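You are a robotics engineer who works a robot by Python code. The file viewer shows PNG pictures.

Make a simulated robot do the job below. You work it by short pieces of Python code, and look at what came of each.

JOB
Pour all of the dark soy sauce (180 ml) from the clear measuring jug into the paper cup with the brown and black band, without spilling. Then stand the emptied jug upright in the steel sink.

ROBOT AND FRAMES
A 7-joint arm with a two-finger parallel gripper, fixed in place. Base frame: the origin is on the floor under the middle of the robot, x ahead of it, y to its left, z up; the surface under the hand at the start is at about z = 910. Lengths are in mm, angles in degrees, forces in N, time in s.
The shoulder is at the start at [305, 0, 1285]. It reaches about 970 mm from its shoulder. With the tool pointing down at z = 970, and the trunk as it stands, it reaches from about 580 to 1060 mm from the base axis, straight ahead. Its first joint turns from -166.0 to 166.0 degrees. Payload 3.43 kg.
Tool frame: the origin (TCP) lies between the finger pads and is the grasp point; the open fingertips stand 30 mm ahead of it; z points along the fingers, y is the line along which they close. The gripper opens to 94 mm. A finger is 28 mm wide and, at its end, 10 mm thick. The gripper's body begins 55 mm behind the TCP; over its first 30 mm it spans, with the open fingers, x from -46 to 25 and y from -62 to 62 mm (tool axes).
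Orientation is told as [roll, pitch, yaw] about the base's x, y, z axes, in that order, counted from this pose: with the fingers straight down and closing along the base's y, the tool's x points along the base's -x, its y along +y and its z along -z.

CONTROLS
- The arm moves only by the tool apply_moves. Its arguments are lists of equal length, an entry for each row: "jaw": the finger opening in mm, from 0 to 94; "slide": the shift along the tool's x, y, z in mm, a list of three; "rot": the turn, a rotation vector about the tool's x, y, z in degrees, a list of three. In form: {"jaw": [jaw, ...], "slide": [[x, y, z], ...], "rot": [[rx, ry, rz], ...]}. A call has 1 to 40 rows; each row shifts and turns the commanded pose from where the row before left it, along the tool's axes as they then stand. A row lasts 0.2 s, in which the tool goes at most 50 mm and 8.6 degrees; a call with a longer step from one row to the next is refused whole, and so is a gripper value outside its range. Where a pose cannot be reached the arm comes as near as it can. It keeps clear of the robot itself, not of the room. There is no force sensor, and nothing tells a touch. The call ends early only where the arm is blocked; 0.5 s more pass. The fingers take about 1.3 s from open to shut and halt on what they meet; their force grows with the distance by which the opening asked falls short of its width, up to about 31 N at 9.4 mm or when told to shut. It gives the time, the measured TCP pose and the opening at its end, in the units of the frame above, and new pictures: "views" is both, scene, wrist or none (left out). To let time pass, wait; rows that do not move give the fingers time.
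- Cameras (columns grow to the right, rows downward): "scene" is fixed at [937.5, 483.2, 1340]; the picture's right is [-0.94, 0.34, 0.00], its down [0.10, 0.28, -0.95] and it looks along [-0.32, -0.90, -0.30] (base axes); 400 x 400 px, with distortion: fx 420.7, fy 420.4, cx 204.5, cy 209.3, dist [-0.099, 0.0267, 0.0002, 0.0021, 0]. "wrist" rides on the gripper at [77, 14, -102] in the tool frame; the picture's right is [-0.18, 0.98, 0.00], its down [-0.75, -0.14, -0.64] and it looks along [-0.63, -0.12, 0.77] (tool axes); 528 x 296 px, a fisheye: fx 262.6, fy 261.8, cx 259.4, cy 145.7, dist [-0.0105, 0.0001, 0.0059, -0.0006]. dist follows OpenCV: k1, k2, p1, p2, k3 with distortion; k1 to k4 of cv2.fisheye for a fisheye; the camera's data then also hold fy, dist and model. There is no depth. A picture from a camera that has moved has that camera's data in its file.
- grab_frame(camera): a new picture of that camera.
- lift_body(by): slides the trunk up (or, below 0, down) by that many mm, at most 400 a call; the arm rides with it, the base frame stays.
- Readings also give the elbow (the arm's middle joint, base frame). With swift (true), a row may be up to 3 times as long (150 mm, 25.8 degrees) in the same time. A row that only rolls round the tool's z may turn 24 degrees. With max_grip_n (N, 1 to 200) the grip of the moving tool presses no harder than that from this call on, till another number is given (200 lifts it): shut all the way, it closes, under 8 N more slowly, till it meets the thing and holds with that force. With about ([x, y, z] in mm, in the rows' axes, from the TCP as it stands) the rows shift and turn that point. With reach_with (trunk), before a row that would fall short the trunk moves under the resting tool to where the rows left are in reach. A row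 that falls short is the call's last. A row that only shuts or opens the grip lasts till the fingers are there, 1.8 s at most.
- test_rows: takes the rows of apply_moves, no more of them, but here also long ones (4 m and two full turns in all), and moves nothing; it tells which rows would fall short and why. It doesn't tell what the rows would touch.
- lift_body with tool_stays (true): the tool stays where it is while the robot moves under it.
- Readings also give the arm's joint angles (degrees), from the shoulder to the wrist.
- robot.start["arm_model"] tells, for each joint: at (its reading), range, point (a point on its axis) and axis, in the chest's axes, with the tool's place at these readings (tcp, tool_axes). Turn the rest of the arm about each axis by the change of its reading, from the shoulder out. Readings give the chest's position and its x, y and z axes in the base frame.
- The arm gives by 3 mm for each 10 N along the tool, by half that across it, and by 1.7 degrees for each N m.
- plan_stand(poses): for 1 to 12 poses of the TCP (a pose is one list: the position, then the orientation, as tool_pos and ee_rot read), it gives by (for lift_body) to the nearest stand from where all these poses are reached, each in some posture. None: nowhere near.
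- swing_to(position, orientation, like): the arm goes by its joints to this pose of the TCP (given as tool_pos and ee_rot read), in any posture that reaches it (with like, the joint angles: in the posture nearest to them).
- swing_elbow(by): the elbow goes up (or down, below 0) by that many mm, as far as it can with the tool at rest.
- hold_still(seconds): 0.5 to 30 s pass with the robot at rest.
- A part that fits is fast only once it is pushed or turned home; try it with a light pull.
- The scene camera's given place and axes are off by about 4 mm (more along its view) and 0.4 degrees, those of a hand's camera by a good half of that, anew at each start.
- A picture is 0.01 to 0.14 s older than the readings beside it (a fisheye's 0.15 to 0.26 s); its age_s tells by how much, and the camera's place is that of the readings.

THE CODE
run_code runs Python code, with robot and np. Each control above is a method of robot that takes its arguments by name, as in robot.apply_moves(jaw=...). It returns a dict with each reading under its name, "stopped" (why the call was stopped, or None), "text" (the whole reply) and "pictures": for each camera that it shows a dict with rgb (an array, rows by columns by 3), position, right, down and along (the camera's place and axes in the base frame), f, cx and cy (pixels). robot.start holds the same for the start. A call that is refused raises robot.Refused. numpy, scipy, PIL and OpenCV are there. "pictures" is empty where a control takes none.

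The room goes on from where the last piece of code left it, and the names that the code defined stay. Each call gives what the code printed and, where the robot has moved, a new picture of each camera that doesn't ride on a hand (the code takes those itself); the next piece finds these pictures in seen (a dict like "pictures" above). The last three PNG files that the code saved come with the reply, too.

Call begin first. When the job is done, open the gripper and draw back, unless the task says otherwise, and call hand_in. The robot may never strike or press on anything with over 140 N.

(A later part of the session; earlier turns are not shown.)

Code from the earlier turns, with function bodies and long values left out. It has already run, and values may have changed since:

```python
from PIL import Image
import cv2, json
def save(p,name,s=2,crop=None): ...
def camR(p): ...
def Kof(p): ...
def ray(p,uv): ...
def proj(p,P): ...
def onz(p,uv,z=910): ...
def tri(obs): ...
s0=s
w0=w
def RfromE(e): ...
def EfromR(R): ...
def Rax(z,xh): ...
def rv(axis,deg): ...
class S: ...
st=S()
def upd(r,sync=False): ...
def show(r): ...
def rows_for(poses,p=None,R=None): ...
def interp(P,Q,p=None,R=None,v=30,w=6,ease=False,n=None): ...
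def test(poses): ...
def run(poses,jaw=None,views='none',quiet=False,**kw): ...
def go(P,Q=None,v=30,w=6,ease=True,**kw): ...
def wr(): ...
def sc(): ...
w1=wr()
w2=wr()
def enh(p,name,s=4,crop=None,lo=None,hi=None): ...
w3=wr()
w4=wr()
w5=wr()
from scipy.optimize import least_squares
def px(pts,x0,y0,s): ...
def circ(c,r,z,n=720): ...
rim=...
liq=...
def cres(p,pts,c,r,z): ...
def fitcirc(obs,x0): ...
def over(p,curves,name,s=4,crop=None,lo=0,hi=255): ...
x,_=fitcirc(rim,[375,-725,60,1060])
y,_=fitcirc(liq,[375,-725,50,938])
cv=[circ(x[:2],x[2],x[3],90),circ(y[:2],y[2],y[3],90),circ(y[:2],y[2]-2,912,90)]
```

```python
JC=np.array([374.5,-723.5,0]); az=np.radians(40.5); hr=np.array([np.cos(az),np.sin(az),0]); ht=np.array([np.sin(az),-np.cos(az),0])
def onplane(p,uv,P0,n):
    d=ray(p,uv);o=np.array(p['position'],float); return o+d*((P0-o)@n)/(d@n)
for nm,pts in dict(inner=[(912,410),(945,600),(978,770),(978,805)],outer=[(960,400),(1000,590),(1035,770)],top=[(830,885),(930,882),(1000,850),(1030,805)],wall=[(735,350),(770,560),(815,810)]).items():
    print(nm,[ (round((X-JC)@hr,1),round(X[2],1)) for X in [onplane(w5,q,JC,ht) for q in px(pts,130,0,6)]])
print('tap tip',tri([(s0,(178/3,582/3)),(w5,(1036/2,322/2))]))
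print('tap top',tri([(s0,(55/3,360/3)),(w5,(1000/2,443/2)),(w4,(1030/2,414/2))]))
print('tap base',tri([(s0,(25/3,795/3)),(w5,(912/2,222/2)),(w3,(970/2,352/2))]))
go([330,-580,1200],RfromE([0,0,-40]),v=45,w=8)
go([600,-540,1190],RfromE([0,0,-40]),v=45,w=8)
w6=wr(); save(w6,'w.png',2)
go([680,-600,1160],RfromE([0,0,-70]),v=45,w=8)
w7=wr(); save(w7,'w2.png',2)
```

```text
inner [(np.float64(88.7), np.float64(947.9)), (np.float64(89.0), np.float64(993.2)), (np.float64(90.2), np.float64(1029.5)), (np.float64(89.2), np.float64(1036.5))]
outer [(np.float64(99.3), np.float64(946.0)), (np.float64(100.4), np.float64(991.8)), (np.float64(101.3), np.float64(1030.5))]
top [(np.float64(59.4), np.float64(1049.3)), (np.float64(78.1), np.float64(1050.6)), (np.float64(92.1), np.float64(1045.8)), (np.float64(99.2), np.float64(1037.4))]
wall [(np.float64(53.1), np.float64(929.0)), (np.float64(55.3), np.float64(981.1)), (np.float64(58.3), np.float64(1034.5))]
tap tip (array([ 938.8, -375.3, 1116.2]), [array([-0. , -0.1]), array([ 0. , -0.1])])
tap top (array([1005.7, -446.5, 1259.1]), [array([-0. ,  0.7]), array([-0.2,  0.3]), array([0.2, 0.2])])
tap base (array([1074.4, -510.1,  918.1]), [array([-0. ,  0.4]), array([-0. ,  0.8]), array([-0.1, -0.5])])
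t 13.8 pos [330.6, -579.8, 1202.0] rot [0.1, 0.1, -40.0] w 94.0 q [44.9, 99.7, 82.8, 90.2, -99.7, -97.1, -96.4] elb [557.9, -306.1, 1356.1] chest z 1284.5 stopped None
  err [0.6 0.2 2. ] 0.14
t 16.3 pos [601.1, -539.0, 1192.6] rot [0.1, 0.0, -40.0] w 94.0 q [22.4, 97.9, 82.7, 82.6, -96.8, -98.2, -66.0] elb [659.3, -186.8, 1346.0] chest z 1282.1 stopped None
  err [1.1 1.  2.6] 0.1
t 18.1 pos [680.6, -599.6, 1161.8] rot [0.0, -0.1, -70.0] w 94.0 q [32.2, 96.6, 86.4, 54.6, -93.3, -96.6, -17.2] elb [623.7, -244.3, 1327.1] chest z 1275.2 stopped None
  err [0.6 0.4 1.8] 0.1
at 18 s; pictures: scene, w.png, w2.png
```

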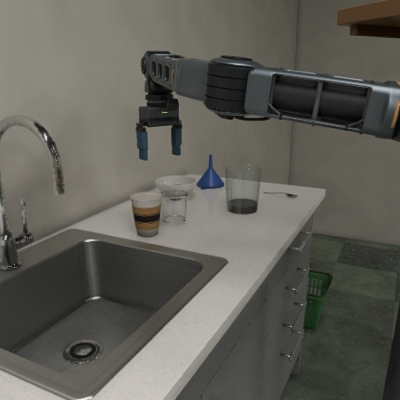

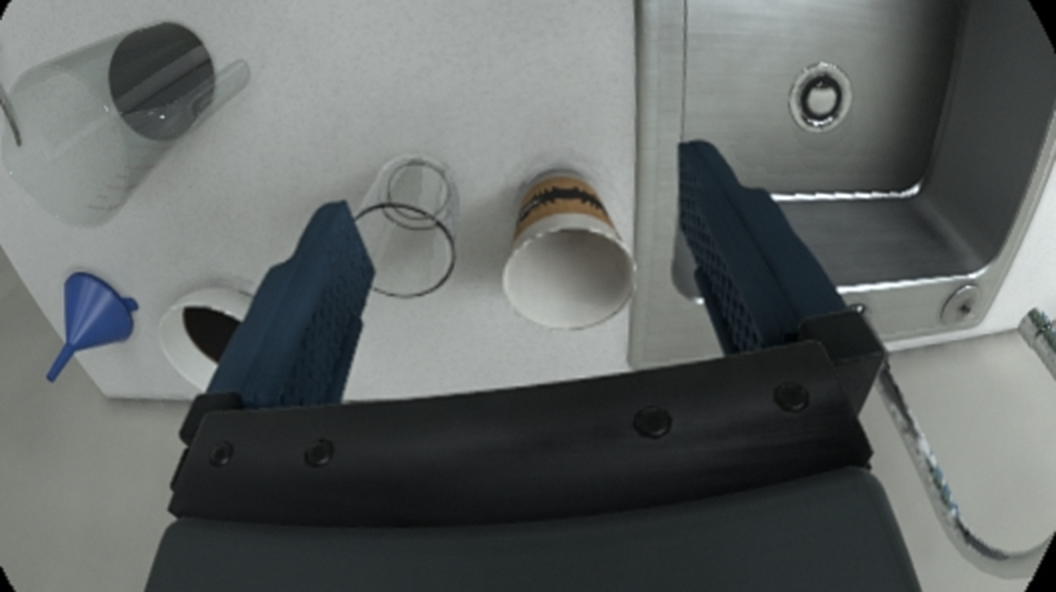

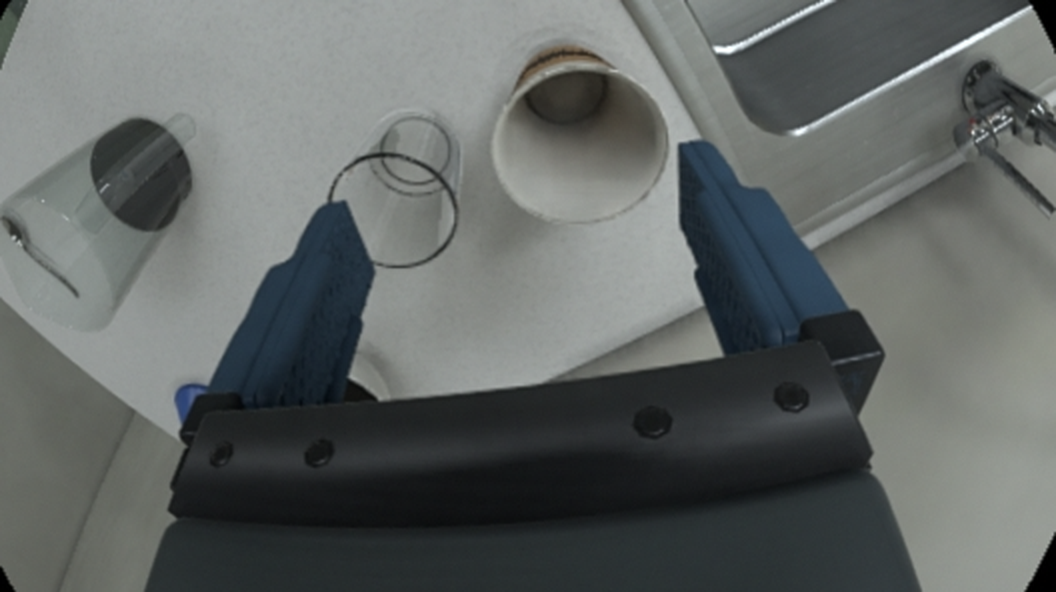

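```python
cupobs=[(w7,px([(491,145),(520,208),(580,223),(640,202),(669,140),(640,85),(575,61),(515,92)],0,0,2)),
        (w6,px([(502,278),(525,316),(568,329),(615,313),(636,270),(612,232),(567,220),(522,236)],0,0,2)),
        (w1,px([(972,108),(955,155),(920,172),(887,125),(900,80),(935,62),(962,76)],0,0,2))]
cup,res=fitcirc(cupobs,[712,-625,45,1020]); print(cup,res)
glassobs=[(w7,px([(385,154),(440,178),(457,220),(440,252),(395,267),(333,185)],0,0,2)),(w6,px([(395,204),(440,222),(454,255),(435,288),(402,296)],0,0,2)),(w2,px([(808,55),(858,104),(903,50)],0,0,2))]
gl,res=fitcirc(glassobs,[615,-700,38,1000]); print(gl,res)
cv=[circ(cup[:2],cup[2],cup[3],90),circ(cup[:2],30,910,60)]
over(w7,cv,'a.png',7,(230,10,350,125)); over(s0,cv,'c.png',14,(120,180,195,245)); over(w5,cv,'b.png',8,(350,60,450,160))
print(tri([(w6,(821/2,97/2)),(w0,(546/2,301/2)),(w3,(954/2,171/2)),(s0,(248/3,1052/3))]))
U=np.array([np.cos(np.radians(45.3)),np.sin(np.radians(45.3)),0]);N=np.array([U[1],-U[0],0])
un=lambda P:np.round([P@U,P@N,P[2]])
for nm,p,uv,z in [('inner left',w6,(683/2,100/2),912),('inner right',w6,(1035/2,170/2),912),('inner back',w6,(900/2,284/2),912),('floor back',w6,(850/2,197/2),745),('floor right',w6,(940/2,120/2),745),
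                  ('inner front',s0,(480/3,960/3),912),('inner front',s0,(300/3,1125/3),912),('inner left',s0,(450/3,750/3),912),('inner right',s0,(100/3,1090/3),912),('inner back',s0,(120/3,797/3),912),('inner front',w0,(610/2,242/2),912)]:
    print(nm,un(onz(p,uv,z)))
print('drain',un(np.array([929,-370,743.])),'taptip',un(np.array([938.8,-375.3,1116])),'cup',un(np.r_[cup[:2],cup[3]]),'jug',un(JC))
```

```text
[ 716.3 -624.6   45.6 1021.8] [-0.6  0.9 -0.7  0.3  0.1 -1.   0.9 -1.   0.1 -0.2  0.5  0.1 -1.2 -0.8  0.5  1.1  0.8  1.  -1.  -1.3  1.6  0.9  0.4]
[ 619.  -691.7   39.3 1002.9] [ 0.7  0.2  0.3 -0.4 -0.1  0.1 -1.1 -0.4 -0.3  0.7  1.2  0.7 -1.  -0.6]
(array([ 929. , -370. ,  743.6]), [array([-0., -1.]), array([ 0.3, -0.2]), array([-0.3,  0.6]), array([-0.5, -0.4])])
inner left [161. 868. 912.]
inner right [627. 926. 912.]
inner back [ 453. 1082.  912.]
floor back [ 468. 1066.  745.]
floor right [602. 943. 745.]
inner front [428. 683. 912.]
inner front [600. 688. 912.]
inner left [155. 874. 912.]
inner right [626. 800. 912.]
inner back [ 351. 1063.  912.]
inner front [307. 705. 912.]
drain [390. 921. 743.] taptip [ 394.  931. 1116.] cup [  60.  948. 1022.] jug [-251.  775.    0.]
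at 18 s; pictures: a.png, c.png, b.png
```

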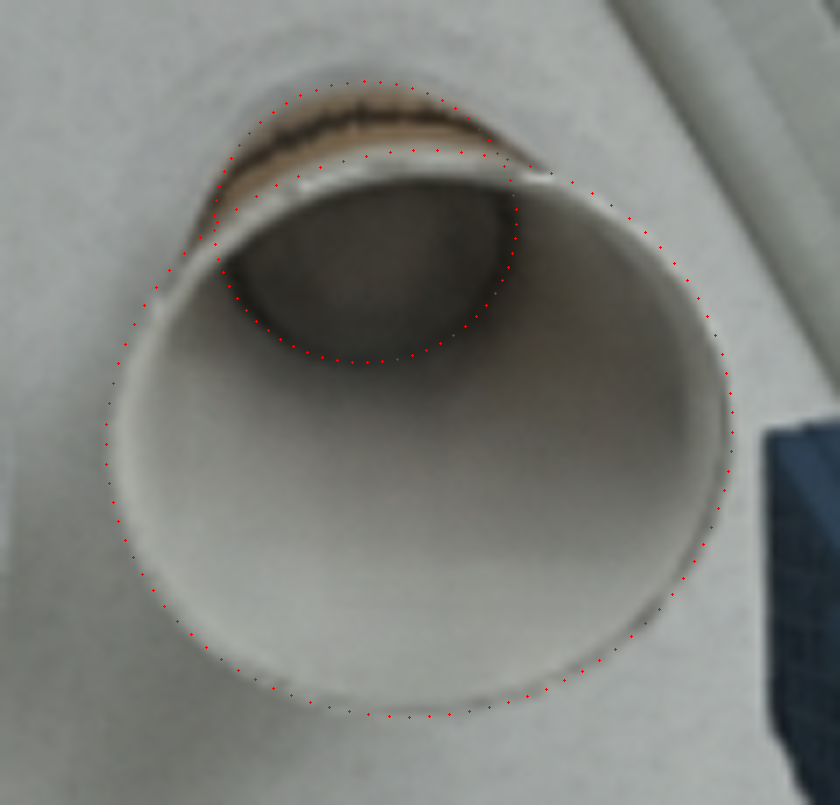

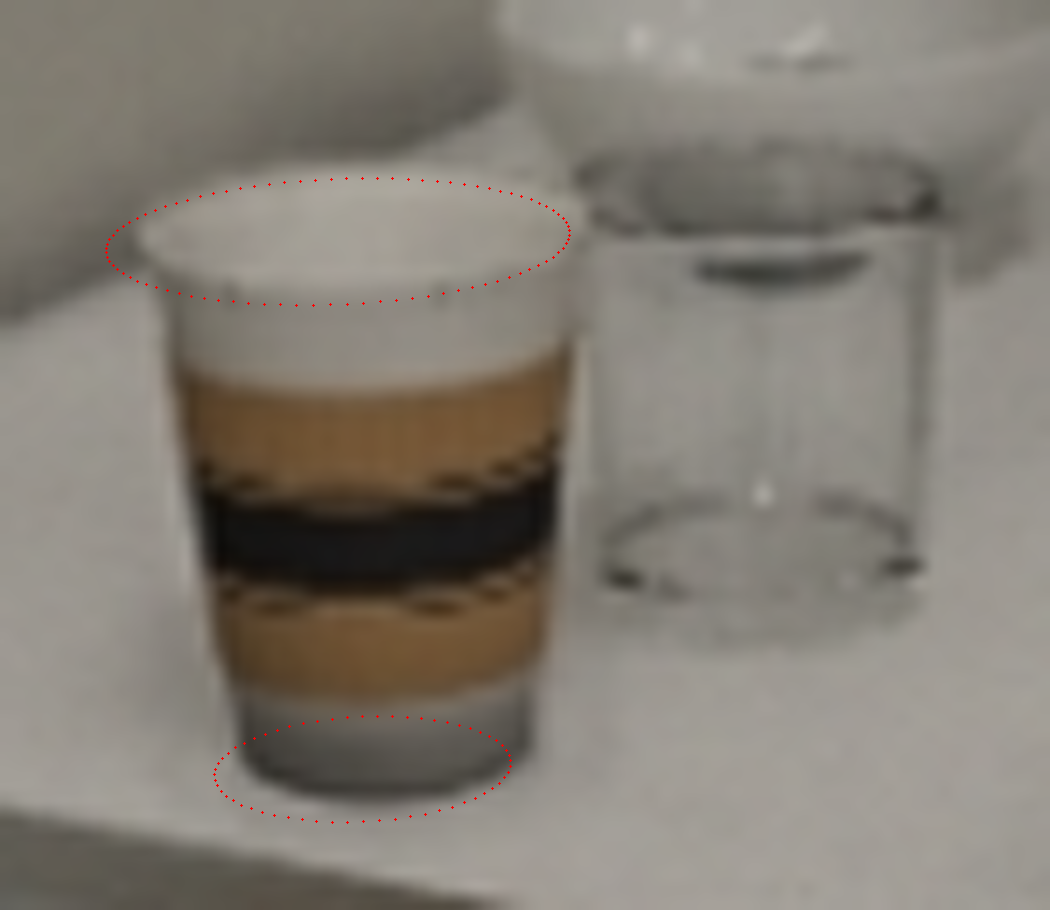

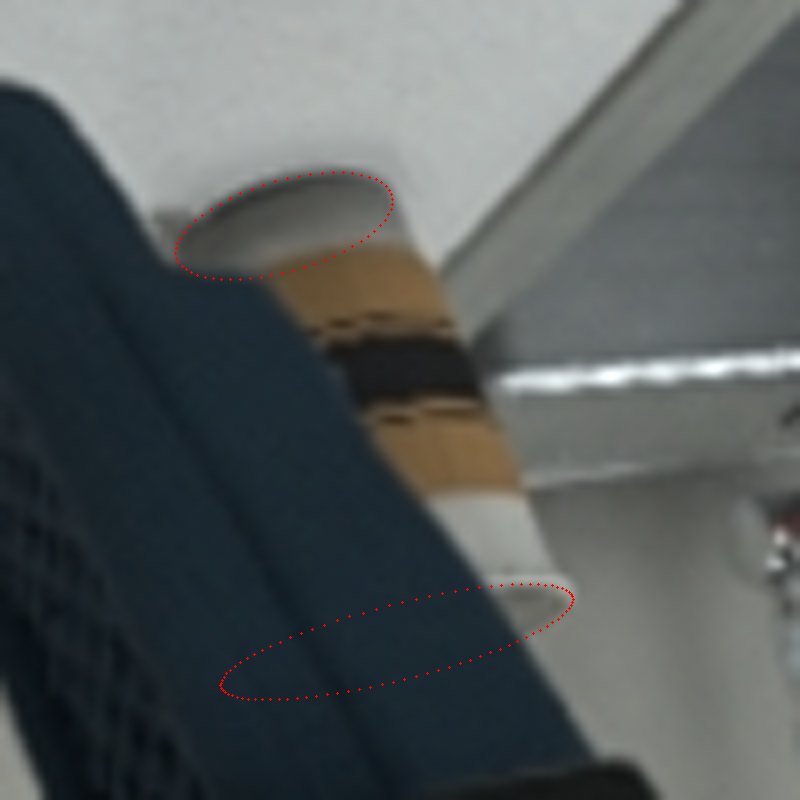

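```python
def totool(p,tp,tR):
    q=dict(p); q['position']=tR.T@(np.array(p['position'])-tp)
    for k in('right','down','along'): q[k]=tR.T@np.array(p[k])
    return q
wt=totool(w7,st.mp,st.mR); print(wt['position'],np.round(wt['along']*100,1))
for nm,uv in dict(tipin=(679,143),tipout=(712,143),step1=(742,186),step2=(768,189),base_out=(848,310),pad_end=(724,352),Ltipin=(346,201),Ltipout=(320,206),Lstep=(270,268),Lbase=(207,392)).items():
    print(nm,onplane(wt,np.array(uv)/2,np.array([14.,0,0]),np.array([1.,0,0])))
for nm,uv in dict(a=(205,410),b=(820,342),c=(168,515),d=(872,462),e=(860,310),f=(885,355),g=(870,467),h=(178,520)).items():
    print(nm,onplane(wt,np.array(uv)/2,np.array([25.,0,0]),np.array([1.,0,0])),onplane(wt,np.array(uv)/2,np.array([0,0,-55.]),np.array([0,0,1.])))
s7=sc(); 
def toolpts(P,tp=None,tR=None):
    tp=st.mp if tp is None else tp; tR=st.mR if tR is None else tR
    return np.atleast_2d(np.array(P,float))@tR.T+tp
over(s7,[toolpts([[77,14,-102]]),toolpts([[0,52,30],[0,-52,30]]),toolpts([[0,62,-55],[0,-62,-55]])],'a.png',8,(110,40,230,170),0,160)
UP=np.array([0,0,1.])
def grasp_pose(th,zc=1005,ahead=12):
    z=ht*np.cos(np.radians(th))-UP*np.sin(np.radians(th)); R=Rax(z,-UP)
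    H=JC+hr*94.8+UP*zc
    return H-z*ahead,R
Pg,Rg=grasp_pose(15); print(Pg,EfromR(Rg))
pre=Pg-Rg[:,2]*100
a=interp([480,-560,1190],RfromE([0,0,-49.5]),v=100,w=20); b=interp(pre+UP*100,Rg,*a[-1],v=50,w=10); c=interp(pre,Rg,*b[-1],v=50); d=interp(Pg,Rg,*c[-1],v=50)
test(a+b+c+d)
```

```text
[  77.2   15.  -102.6] [-63.  -11.9  76.7]
tipin [14.  48.1 28.6]
tipout [14.  57.1 26.3]
step1 [14.  56.8  1.5]
step2 [14.  62.6 -1.1]
base_out [ 14.   61.9 -43.7]
pad_end [ 14.   36.4 -48.2]
Ltipin [ 14.  -48.7  27.1]
Ltipout [ 14.  -57.8  27.7]
Lstep [ 14.  -63.2  -1.7]
Lbase [ 14.  -62.8 -44. ]
a [ 25.  -47.7 -58.3] [ 21.2 -52.3 -55. ]
b [ 25.   46.6 -58.9] [ 20.3  49.5 -55. ]
c [ 25.  -46.4 -78.4] [ -25.3 -105.6  -55. ]
d [ 25.   46.  -78.4] [-25.4  76.  -55. ]
e [ 25.   55.7 -54.4] [ 25.6  55.2 -55. ]
f [ 25.   55.3 -63.5] [ 13.7  64.1 -55. ]
g [ 25.   45.5 -79. ] [-27.8  76.4 -55. ]
h [ 25.  -43.9 -79. ] [ -27.9 -103.6  -55. ]
[ 439.1 -653.1 1008.1] [ -0.  -75.  -49.5]
every row is in reach
at 18 s; pictures: scene, a.png
```

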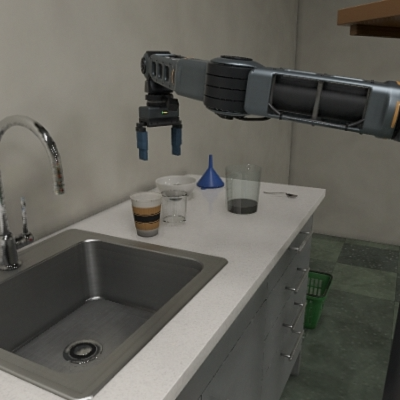

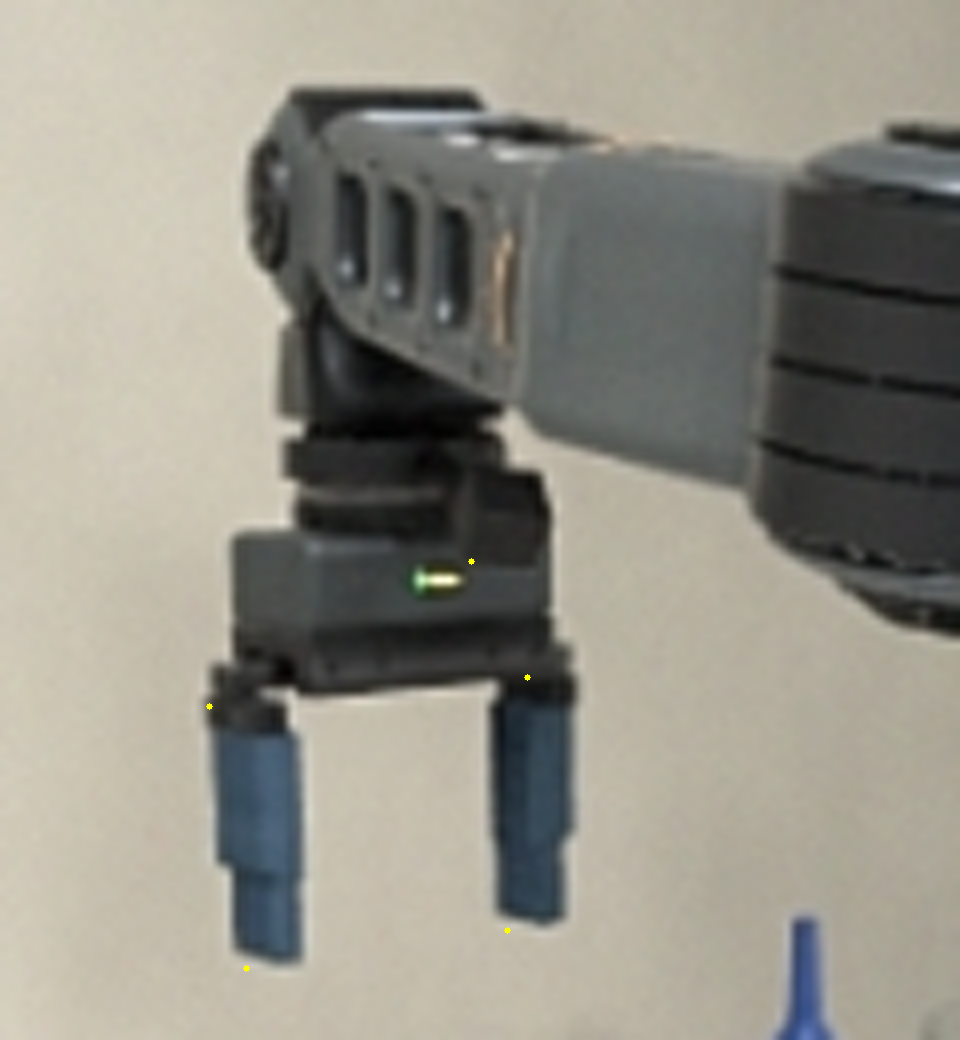

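```python
Pg,Rg=grasp_pose(30,1002,12); pre=Pg-Rg[:,2]*90
print(Pg,pre,EfromR(Rg))
go([480,-560,1190],RfromE([0,0,-49.5]),v=45,w=8)
go(pre+UP*60-ht*20,Rg,v=40,w=8)
w8=wr()
go(pre,Rg,v=30,w=8)
robot.hold_still(seconds=0.5)
w9=wr(); save(w9,'w.png',2)
def handle_curve(JC,hr):
    prof=[(89.3,z) for z in range(945,1031,5)]+[(100.3,z) for z in range(945,1031,5)]+[(r,1050.5) for r in range(60,82,4)]+[(92,1046),(99,1037)]
    return np.array([JC+hr*r+UP*z for r,z in prof])
over(w9,[handle_curve(JC,hr),circ(JC,59.6,1055.5,90),circ(JC,50.5,938,90)],'a.png',4,(60,0,340,220),40,200)
```

```text
[ 439.8 -654.  1008. ] [ 389.2 -594.8 1053. ] [ -0.  -60.  -49.5]
t 20.0 pos [479.5, -559.1, 1194.0] rot [-0.1, 0.0, -49.5] w 94.0 q [30.8, 98.7, 82.7, 89.3, -98.6, -97.3, -71.6] elb [628.5, -235.8, 1347.3] chest z 1283.2 stopped None
  err [-0.5  0.9  4. ] 0.1
t 22.7 pos [377.1, -579.9, 1113.2] rot [-0.2, -60.0, -49.3] w 94.0 q [43.9, 100.0, 107.8, 119.6, -36.1, -98.0, -119.1] elb [565.7, -305.3, 1340.2] chest z 1280.9 stopped None
  err [ 0.9 -0.3  0.2] 0.1
t 24.0 pos [390.2, -594.0, 1055.1] rot [-0.2, -60.0, -49.3] w 94.0 q [44.8, 94.6, 113.9, 114.7, -29.3, -94.5, -120.5] elb [566.2, -309.9, 1307.9] chest z 1287.9 stopped None
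  err [1.  0.8 2.1] 0.1
at 25 s; pictures: scene, w.png, a.png
```

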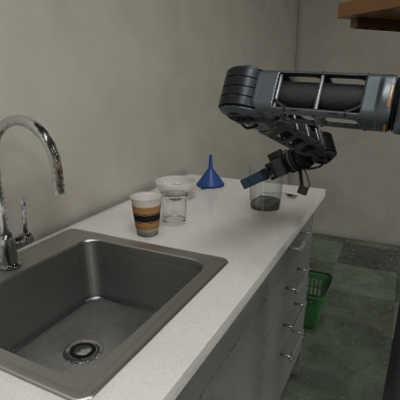

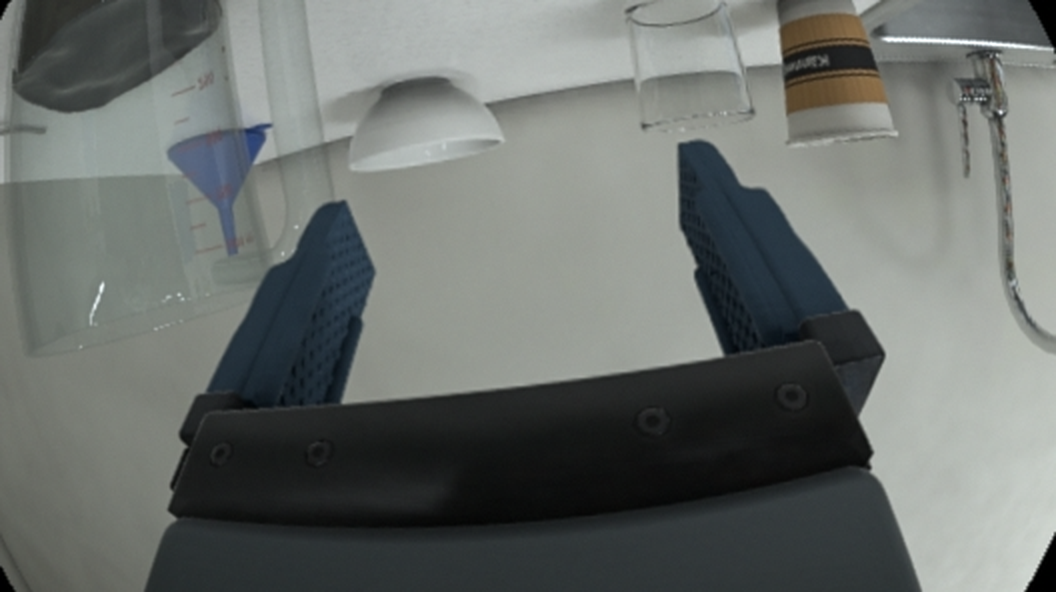

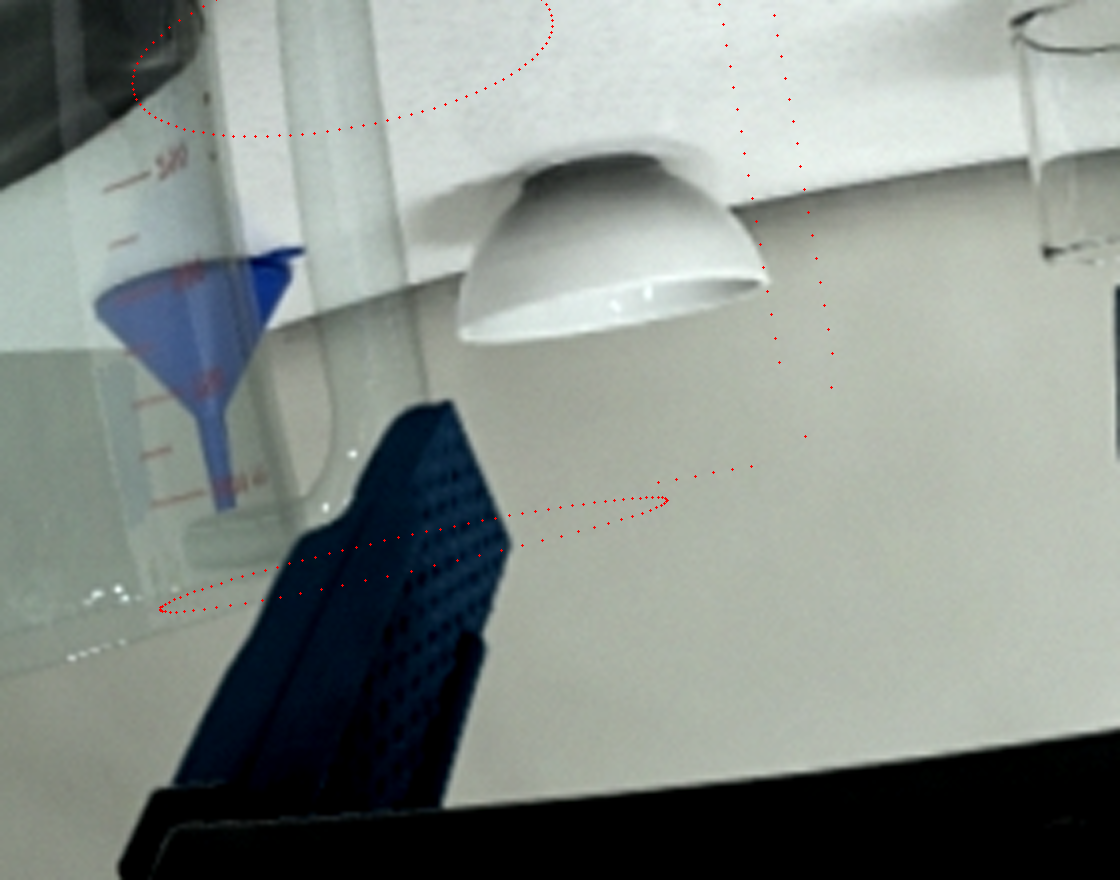

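```python
r=robot.hold_still(seconds=3); upd(r); show(r)
over(w8,[handle_curve(JC,hr),circ(JC,59.6,1055.5,90),circ(JC,50.5,938,90)],'a.png',2,None,0,220)
w10=wr(); over(w10,[handle_curve(JC,hr),circ(JC,59.6,1055.5,90),circ(JC,50.5,938,90)],'b.png',2,None,0,220)
s10=sc(); save(s10,'c.png',6,(150,110,350,260))
```

```text
t 30.3 pos [390.3, -594.0, 1055.4] rot [-0.2, -60.0, -49.3] w 94.0 q [44.8, 94.7, 113.9, 114.7, -29.4, -94.5, -120.5] elb [566.3, -307.3, 1305.3] chest z 1287.9 stopped None
at 31 s; pictures: scene, a.png, b.png, c.png
```

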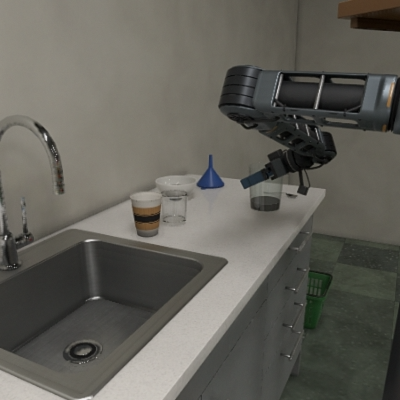

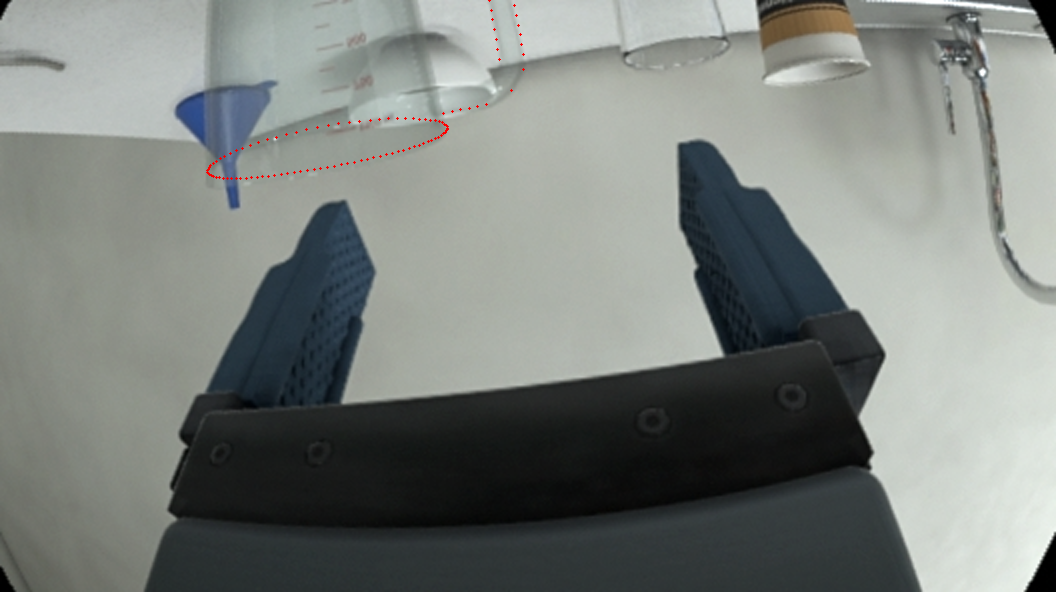

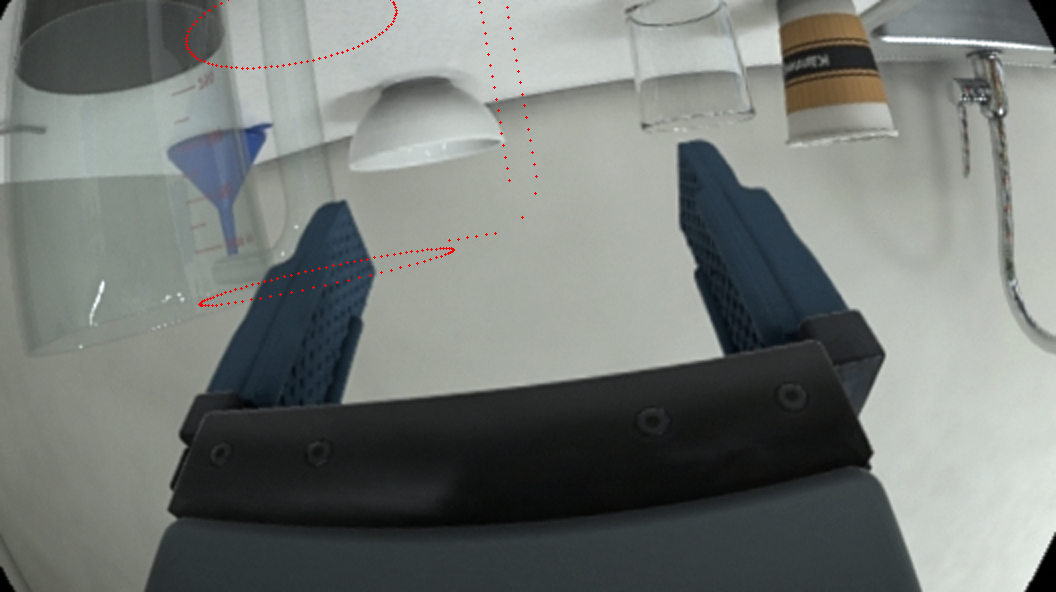

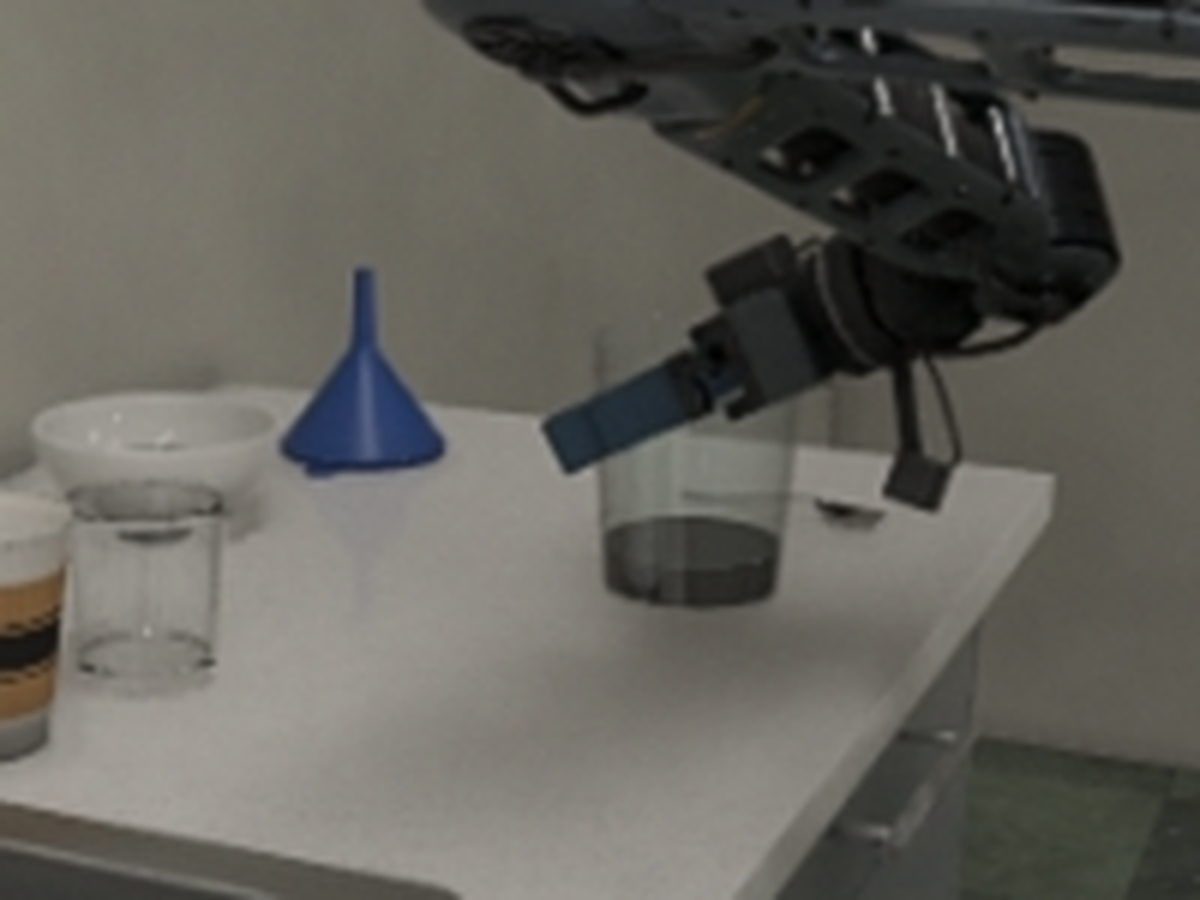

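```python
enh(w10,'a.png',6,(0,0,200,190),70,200)
obs=[(w10,px([(16,68),(40,88),(85,94),(140,88),(190,70),(222,40),(205,8),(150,1),(80,14),(35,42)],0,0,2))]
f=lambda x: np.concatenate([cres(p,pts,x[:2],50.3,938) for p,pts in obs])
r=least_squares(f,[290,-720]); print(r.x,r.fun)
print(onz(s10,px((693,545),150,110,6)+np.array([-1.7,1.2]),938))
print('left tip',toolpts([[0,-47,30],[0,-57,30],[14,-57,30],[-14,-57,30]]))
```

```text
[ 293.3 -727.9] [ 0.7 -0.3 -0.3  0.  -0.8 -2.   1.9  0.5 -0.7 -2.4]
[ 293.3 -719.3  938. ]
left tip [[ 371.4 -644.3 1040.5]
 [ 363.8 -650.8 1040.5]
 [ 359.3 -645.5 1028.4]
 [ 368.4 -656.1 1052.6]]
at 31 s; pictures: a.png
```

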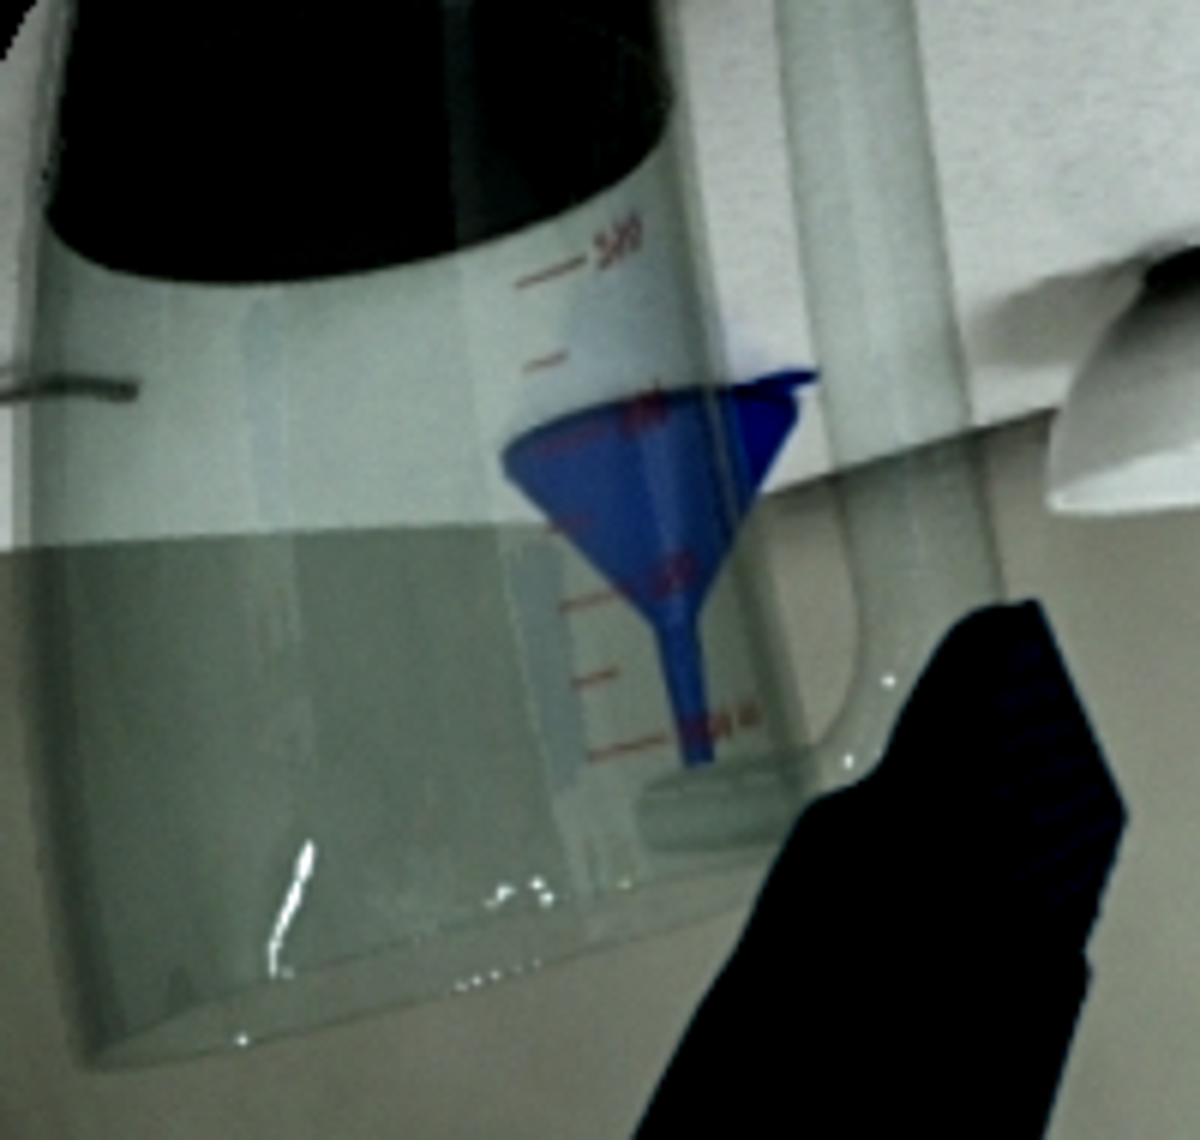

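```python
o=w10['position']; d=ray(w10,px((900,400),0,0,6))
ts=np.arange(60,220,1.); X=o+ts[:,None]*d; rr=np.hypot(X[:,0]-293,X[:,1]+724); i=np.argmin(abs(rr-94.8)); print(X[i],rr[i],np.degrees(np.arctan2(X[i,1]+724,X[i,0]-293)))
go(st.p+st.R[:,1]*25-st.R[:,2]*15,v=15)
go(st.p-st.R[:,2]*50+UP*60,v=30)
go([300,-560,1190],RfromE([0,-20,-49.5]),v=40,w=8)
go([270,-650,1190],RfromE([0,0,-45]),v=40,w=8)
robot.hold_still(seconds=0.5)
w11=wr(); save(w11,'w.png',2)
go([320,-660,1190],RfromE([0,0,-95]),v=40,w=8)
robot.hold_still(seconds=0.5)
w12=wr(); save(w12,'w2.png',2)
```

```text
[ 357.6 -654.3 1004.6] 95.04148551375229 47.14736808248065
t 32.1 pos [401.1, -568.9, 1064.3] rot [-0.2, -60.0, -49.3] w 94.0 q [41.8, 96.4, 113.7, 120.2, -29.7, -96.0, -121.8] elb [582.2, -291.3, 1315.1] chest z 1283.5 stopped None
  err [ 1.3 -0.3  3.8] 0.1
t 33.4 pos [373.3, -536.7, 1147.9] rot [-0.1, -60.1, -49.4] w 94.0 q [41.1, 101.3, 104.2, 128.0, -38.5, -103.6, -120.5] elb [579.2, -289.3, 1363.3] chest z 1291.6 stopped None
  err [ 1.6 -1.   2.4] 0.11
t 35.4 pos [301.6, -559.2, 1191.4] rot [0.2, -19.8, -49.2] w 94.0 q [45.8, 98.4, 83.3, 106.7, -80.4, -98.6, -101.9] elb [552.6, -310.9, 1354.9] chest z 1289.3 stopped None
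  err [1.6 0.8 1.4] 0.46
t 36.8 pos [271.2, -648.8, 1190.7] rot [0.1, 0.2, -45.1] w 94.0 q [59.3, 94.2, 79.6, 72.6, -91.1, -101.3, -87.3] elb [475.7, -365.2, 1326.9] chest z 1289.3 stopped None
  err [1.2 1.2 0.7] 0.25
t 39.5 pos [320.8, -662.4, 1192.7] rot [0.1, 0.2, -94.8] w 94.0 q [56.5, 94.1, 78.8, 69.4, -89.8, -102.1, -31.3] elb [494.5, -352.5, 1327.0] chest z 1288.5 stopped None
  err [ 0.8 -2.4  2.7] 0.3
at 40 s; pictures: scene, w.png, w2.png
```

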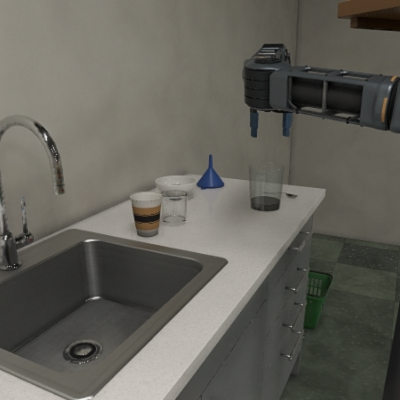

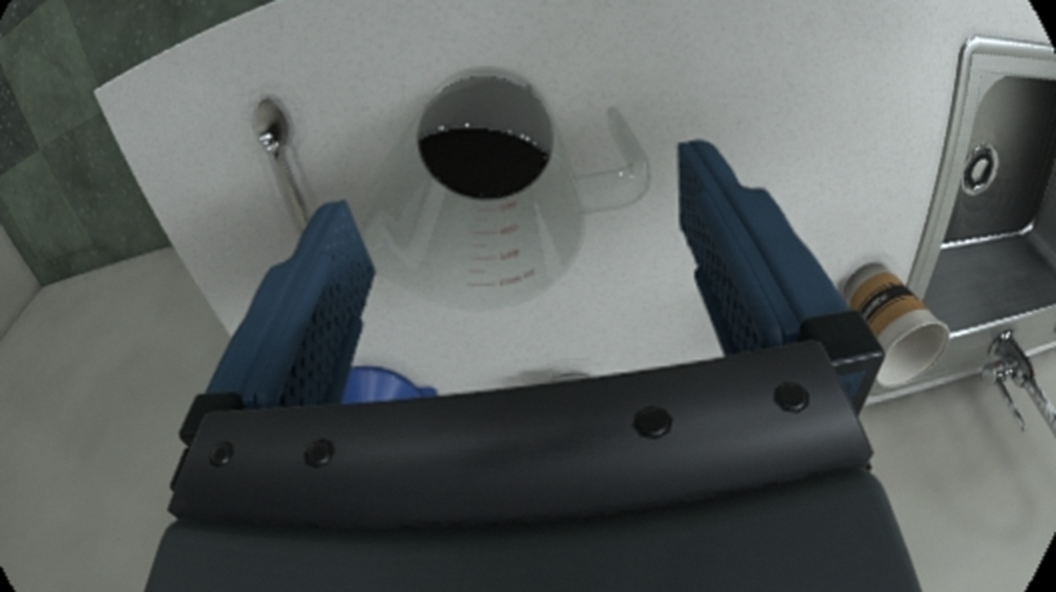

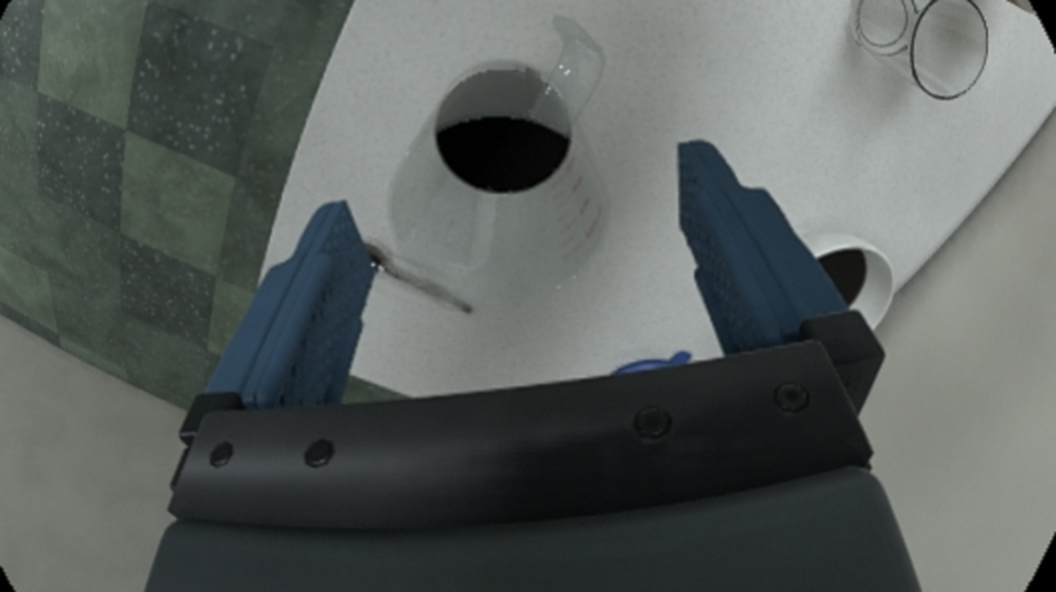

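```python
enh(w11,'a.png',6,(170,20,340,170),90,190)
enh(w12,'b.png',7,(180,0,320,160),90,190)
```

```text
at 40 s; pictures: a.png, b.png
```

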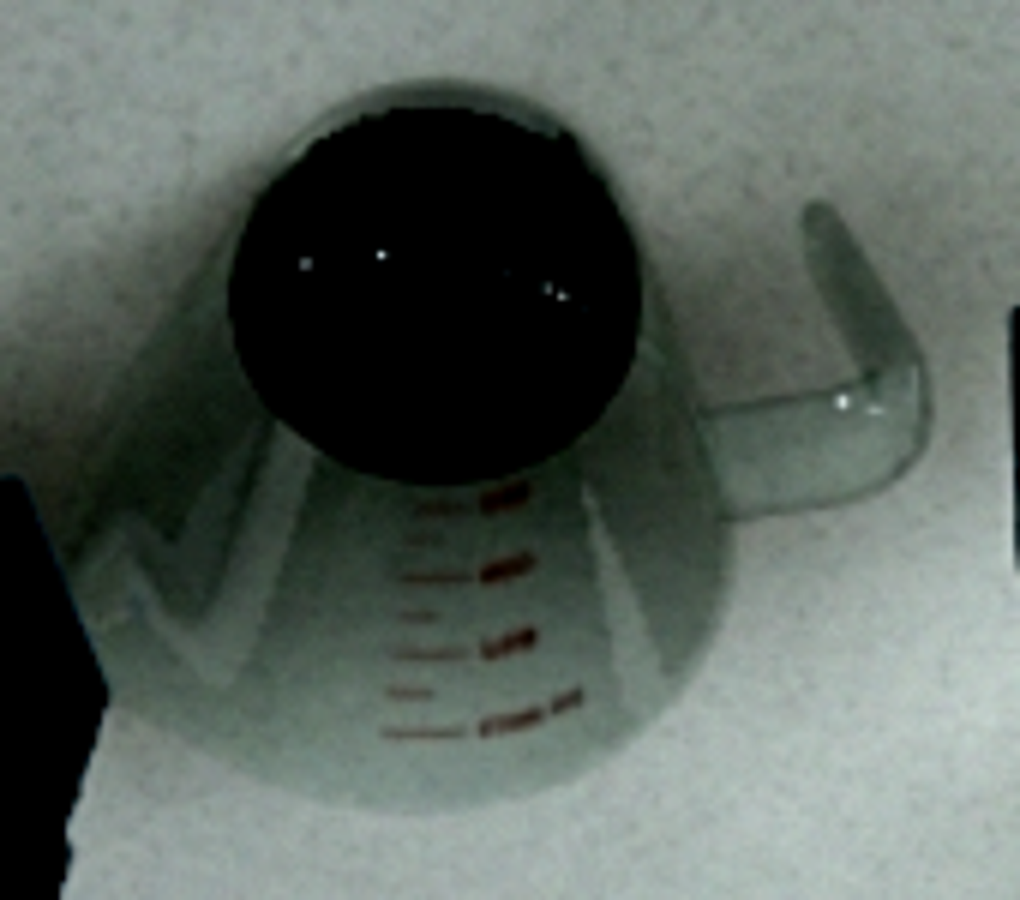

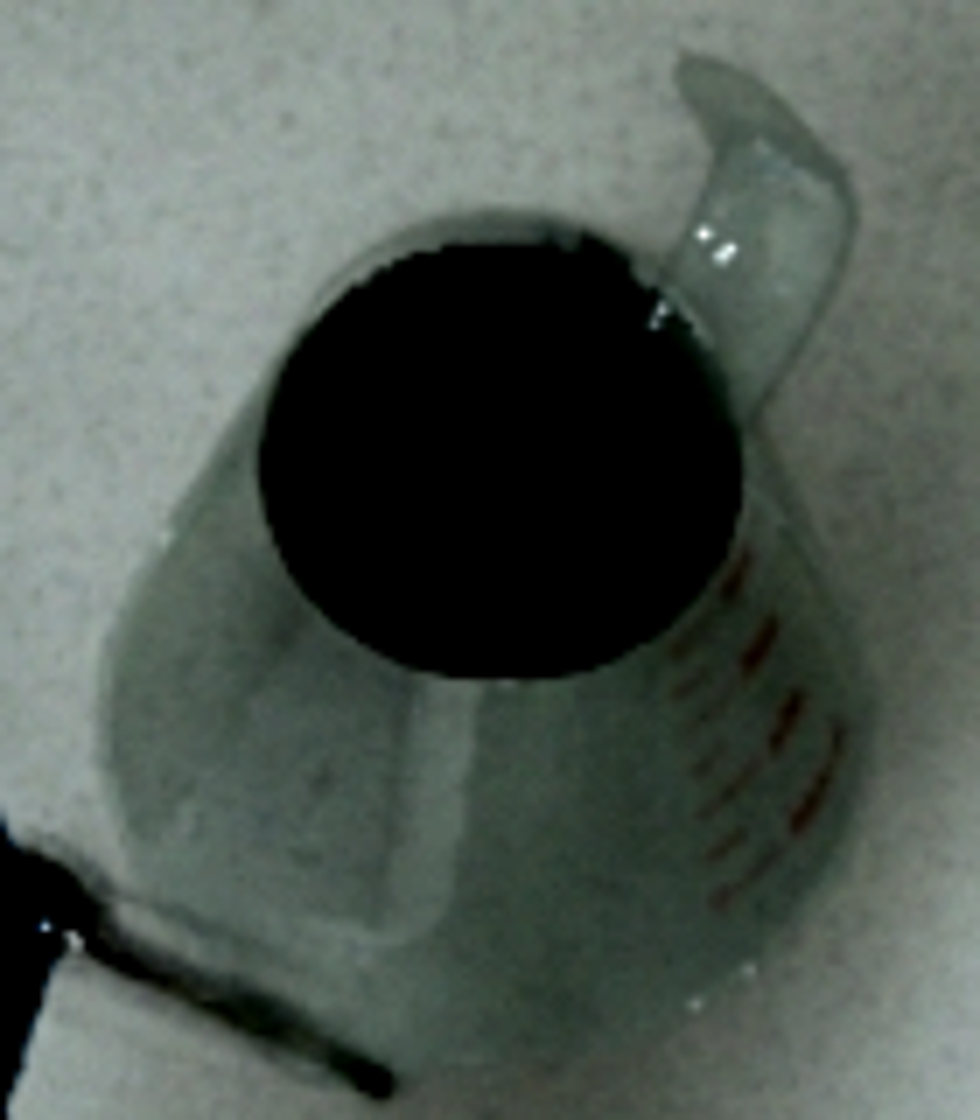

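```python
rim2=[(w11,px([(420,813),(560,785),(680,695),(735,560),(715,450),(280,785)],170,20,6)),(w12,px([(100,720),(878,730),(850,850),(770,955),(640,1035),(125,610)],180,0,7))]
liq2=[(w11,px([(228,300),(275,418),(440,486),(585,430),(642,295)],170,20,6)),(w12,px([(258,465),(320,615),(500,682),(680,620),(743,465)],180,0,7)),obs[0]]
print(fitcirc(rim2,[293,-724,60,1055])); print(fitcirc(liq2,[293,-724,50,938]))
he=tri([(w11,px((818,208),170,20,6)),(w12,px((688,60),180,0,7))]); print(he)
for p,pts,a in [(w11,[(705,410),(850,380),(725,522),(850,502)],(170,20,6)),(w12,[(668,268),(712,170),(760,410),(835,285)],(180,0,7))]:
    X=onz(p,px(pts,*a),1045); print(X, [np.degrees(np.arctan2(*(X[i+1]-X[i])[[1,0]])) for i in (0,2)], X.mean(0))
```

```text
(array([ 291. , -725.6,   59.4, 1055.4]), array([ 0.6,  0.4, -0.2, -0.1, -0.4,  0.3, -0. ,  0.8, -0.1, -0.9, -0.6,  0.3]))
(array([ 291.9, -728. ,   49.9,  937.7]), array([ 1.2,  0.8, -0.2, -0.5, -0.1,  1.9,  1. , -1.2, -0.8, -1. , -0.1, -0.5, -0.1,  0.4, -0.1, -0.2,  2.7,  0.7, -1. , -3. ]))
(array([ 349.2, -650.6,  942.5]), [array([ 0.7, -0.9]), array([0.3, 1.1])])
[[ 320.6 -674.4 1045. ]
 [ 337.9 -654.6 1045. ]
 [ 337.9 -690.8 1045. ]
 [ 354.2 -674.  1045. ]] [np.float64(48.88334439242467), np.float64(45.91390089451397)] [ 337.7 -673.5 1045. ]
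[[ 336.8 -658.9 1045. ]
 [ 346.1 -646.5 1045. ]
 [ 344.3 -683.1 1045. ]
 [ 358.8 -666.9 1045. ]] [np.float64(53.28502093680101), np.float64(48.228805011446035)] [ 346.5 -663.9 1045. ]
at 40 s; pictures: none, as the robot has not moved
```

```python
JC=np.array([291.3,-726.0,0]); az=np.radians(48.3); hr=np.array([np.cos(az),np.sin(az),0]); ht=np.array([np.sin(az),-np.cos(az),0])
Pg,Rg=grasp_pose(30,1002,12); pre=Pg-Rg[:,2]*100
print(Pg,pre,EfromR(Rg))
a=interp([300,-570,1190],RfromE([0,-10,-45]),v=60,w=12); b=interp(pre+UP*60,Rg,*a[-1],v=50,w=10); c=interp(pre,Rg,*b[-1],v=50); d=interp(Pg,Rg,*c[-1],v=50)
r=test(a+b+c+d)
assert 'every row' in r['text']
go([300,-570,1190],RfromE([0,-10,-45]),v=40,w=8,jaw=30)
go(pre+UP*60,Rg,v=30,w=7)
go(pre,Rg,v=20,w=7)
r=robot.hold_still(seconds=1); upd(r); show(r)
w13=wr(); save(w13,'w.png',2)
over(w13,[handle_curve(JC,hr),circ(JC,59.6,1055.5,90),circ(JC,50,938,90)],'a.png',4,(60,0,340,220),40,200)
```

```text
[ 346.6 -648.3 1008. ] [ 281.9 -590.7 1058. ] [ -0.  -60.  -41.7]
every row is in reach
t 42.2 pos [300.3, -570.8, 1192.8] rot [0.1, -10.2, -44.9] w 29.9 q [47.1, 97.6, 82.2, 98.6, -88.7, -98.7, -100.5] elb [546.9, -317.9, 1351.5] chest z 1290.3 stopped None
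  err [ 0.3 -0.8  2.8] 0.25
t 45.1 pos [283.0, -591.3, 1119.8] rot [0.4, -60.1, -41.9] w 29.9 q [62.3, 104.1, 112.5, 109.7, -50.4, -104.3, -131.1] elb [456.7, -365.3, 1372.0] chest z 1288.1 stopped None
  err [ 1.1 -0.6  1.8] 0.27
t 46.4 pos [283.7, -592.1, 1060.6] rot [0.4, -60.3, -41.9] w 29.9 q [64.1, 98.8, 117.5, 107.2, -45.8, -103.0, -134.2] elb [449.9, -374.4, 1333.4] chest z 1290.4 stopped None
  err [ 1.8 -1.4  2.6] 0.39
t 47.4 pos [283.6, -592.1, 1060.5] rot [0.4, -60.1, -42.0] w 29.9 q [64.1, 98.8, 117.5, 107.2, -45.8, -102.9, -134.2] elb [449.9, -374.4, 1333.4] chest z 1290.6 stopped None
at 47 s; pictures: scene, w.png, a.png
```

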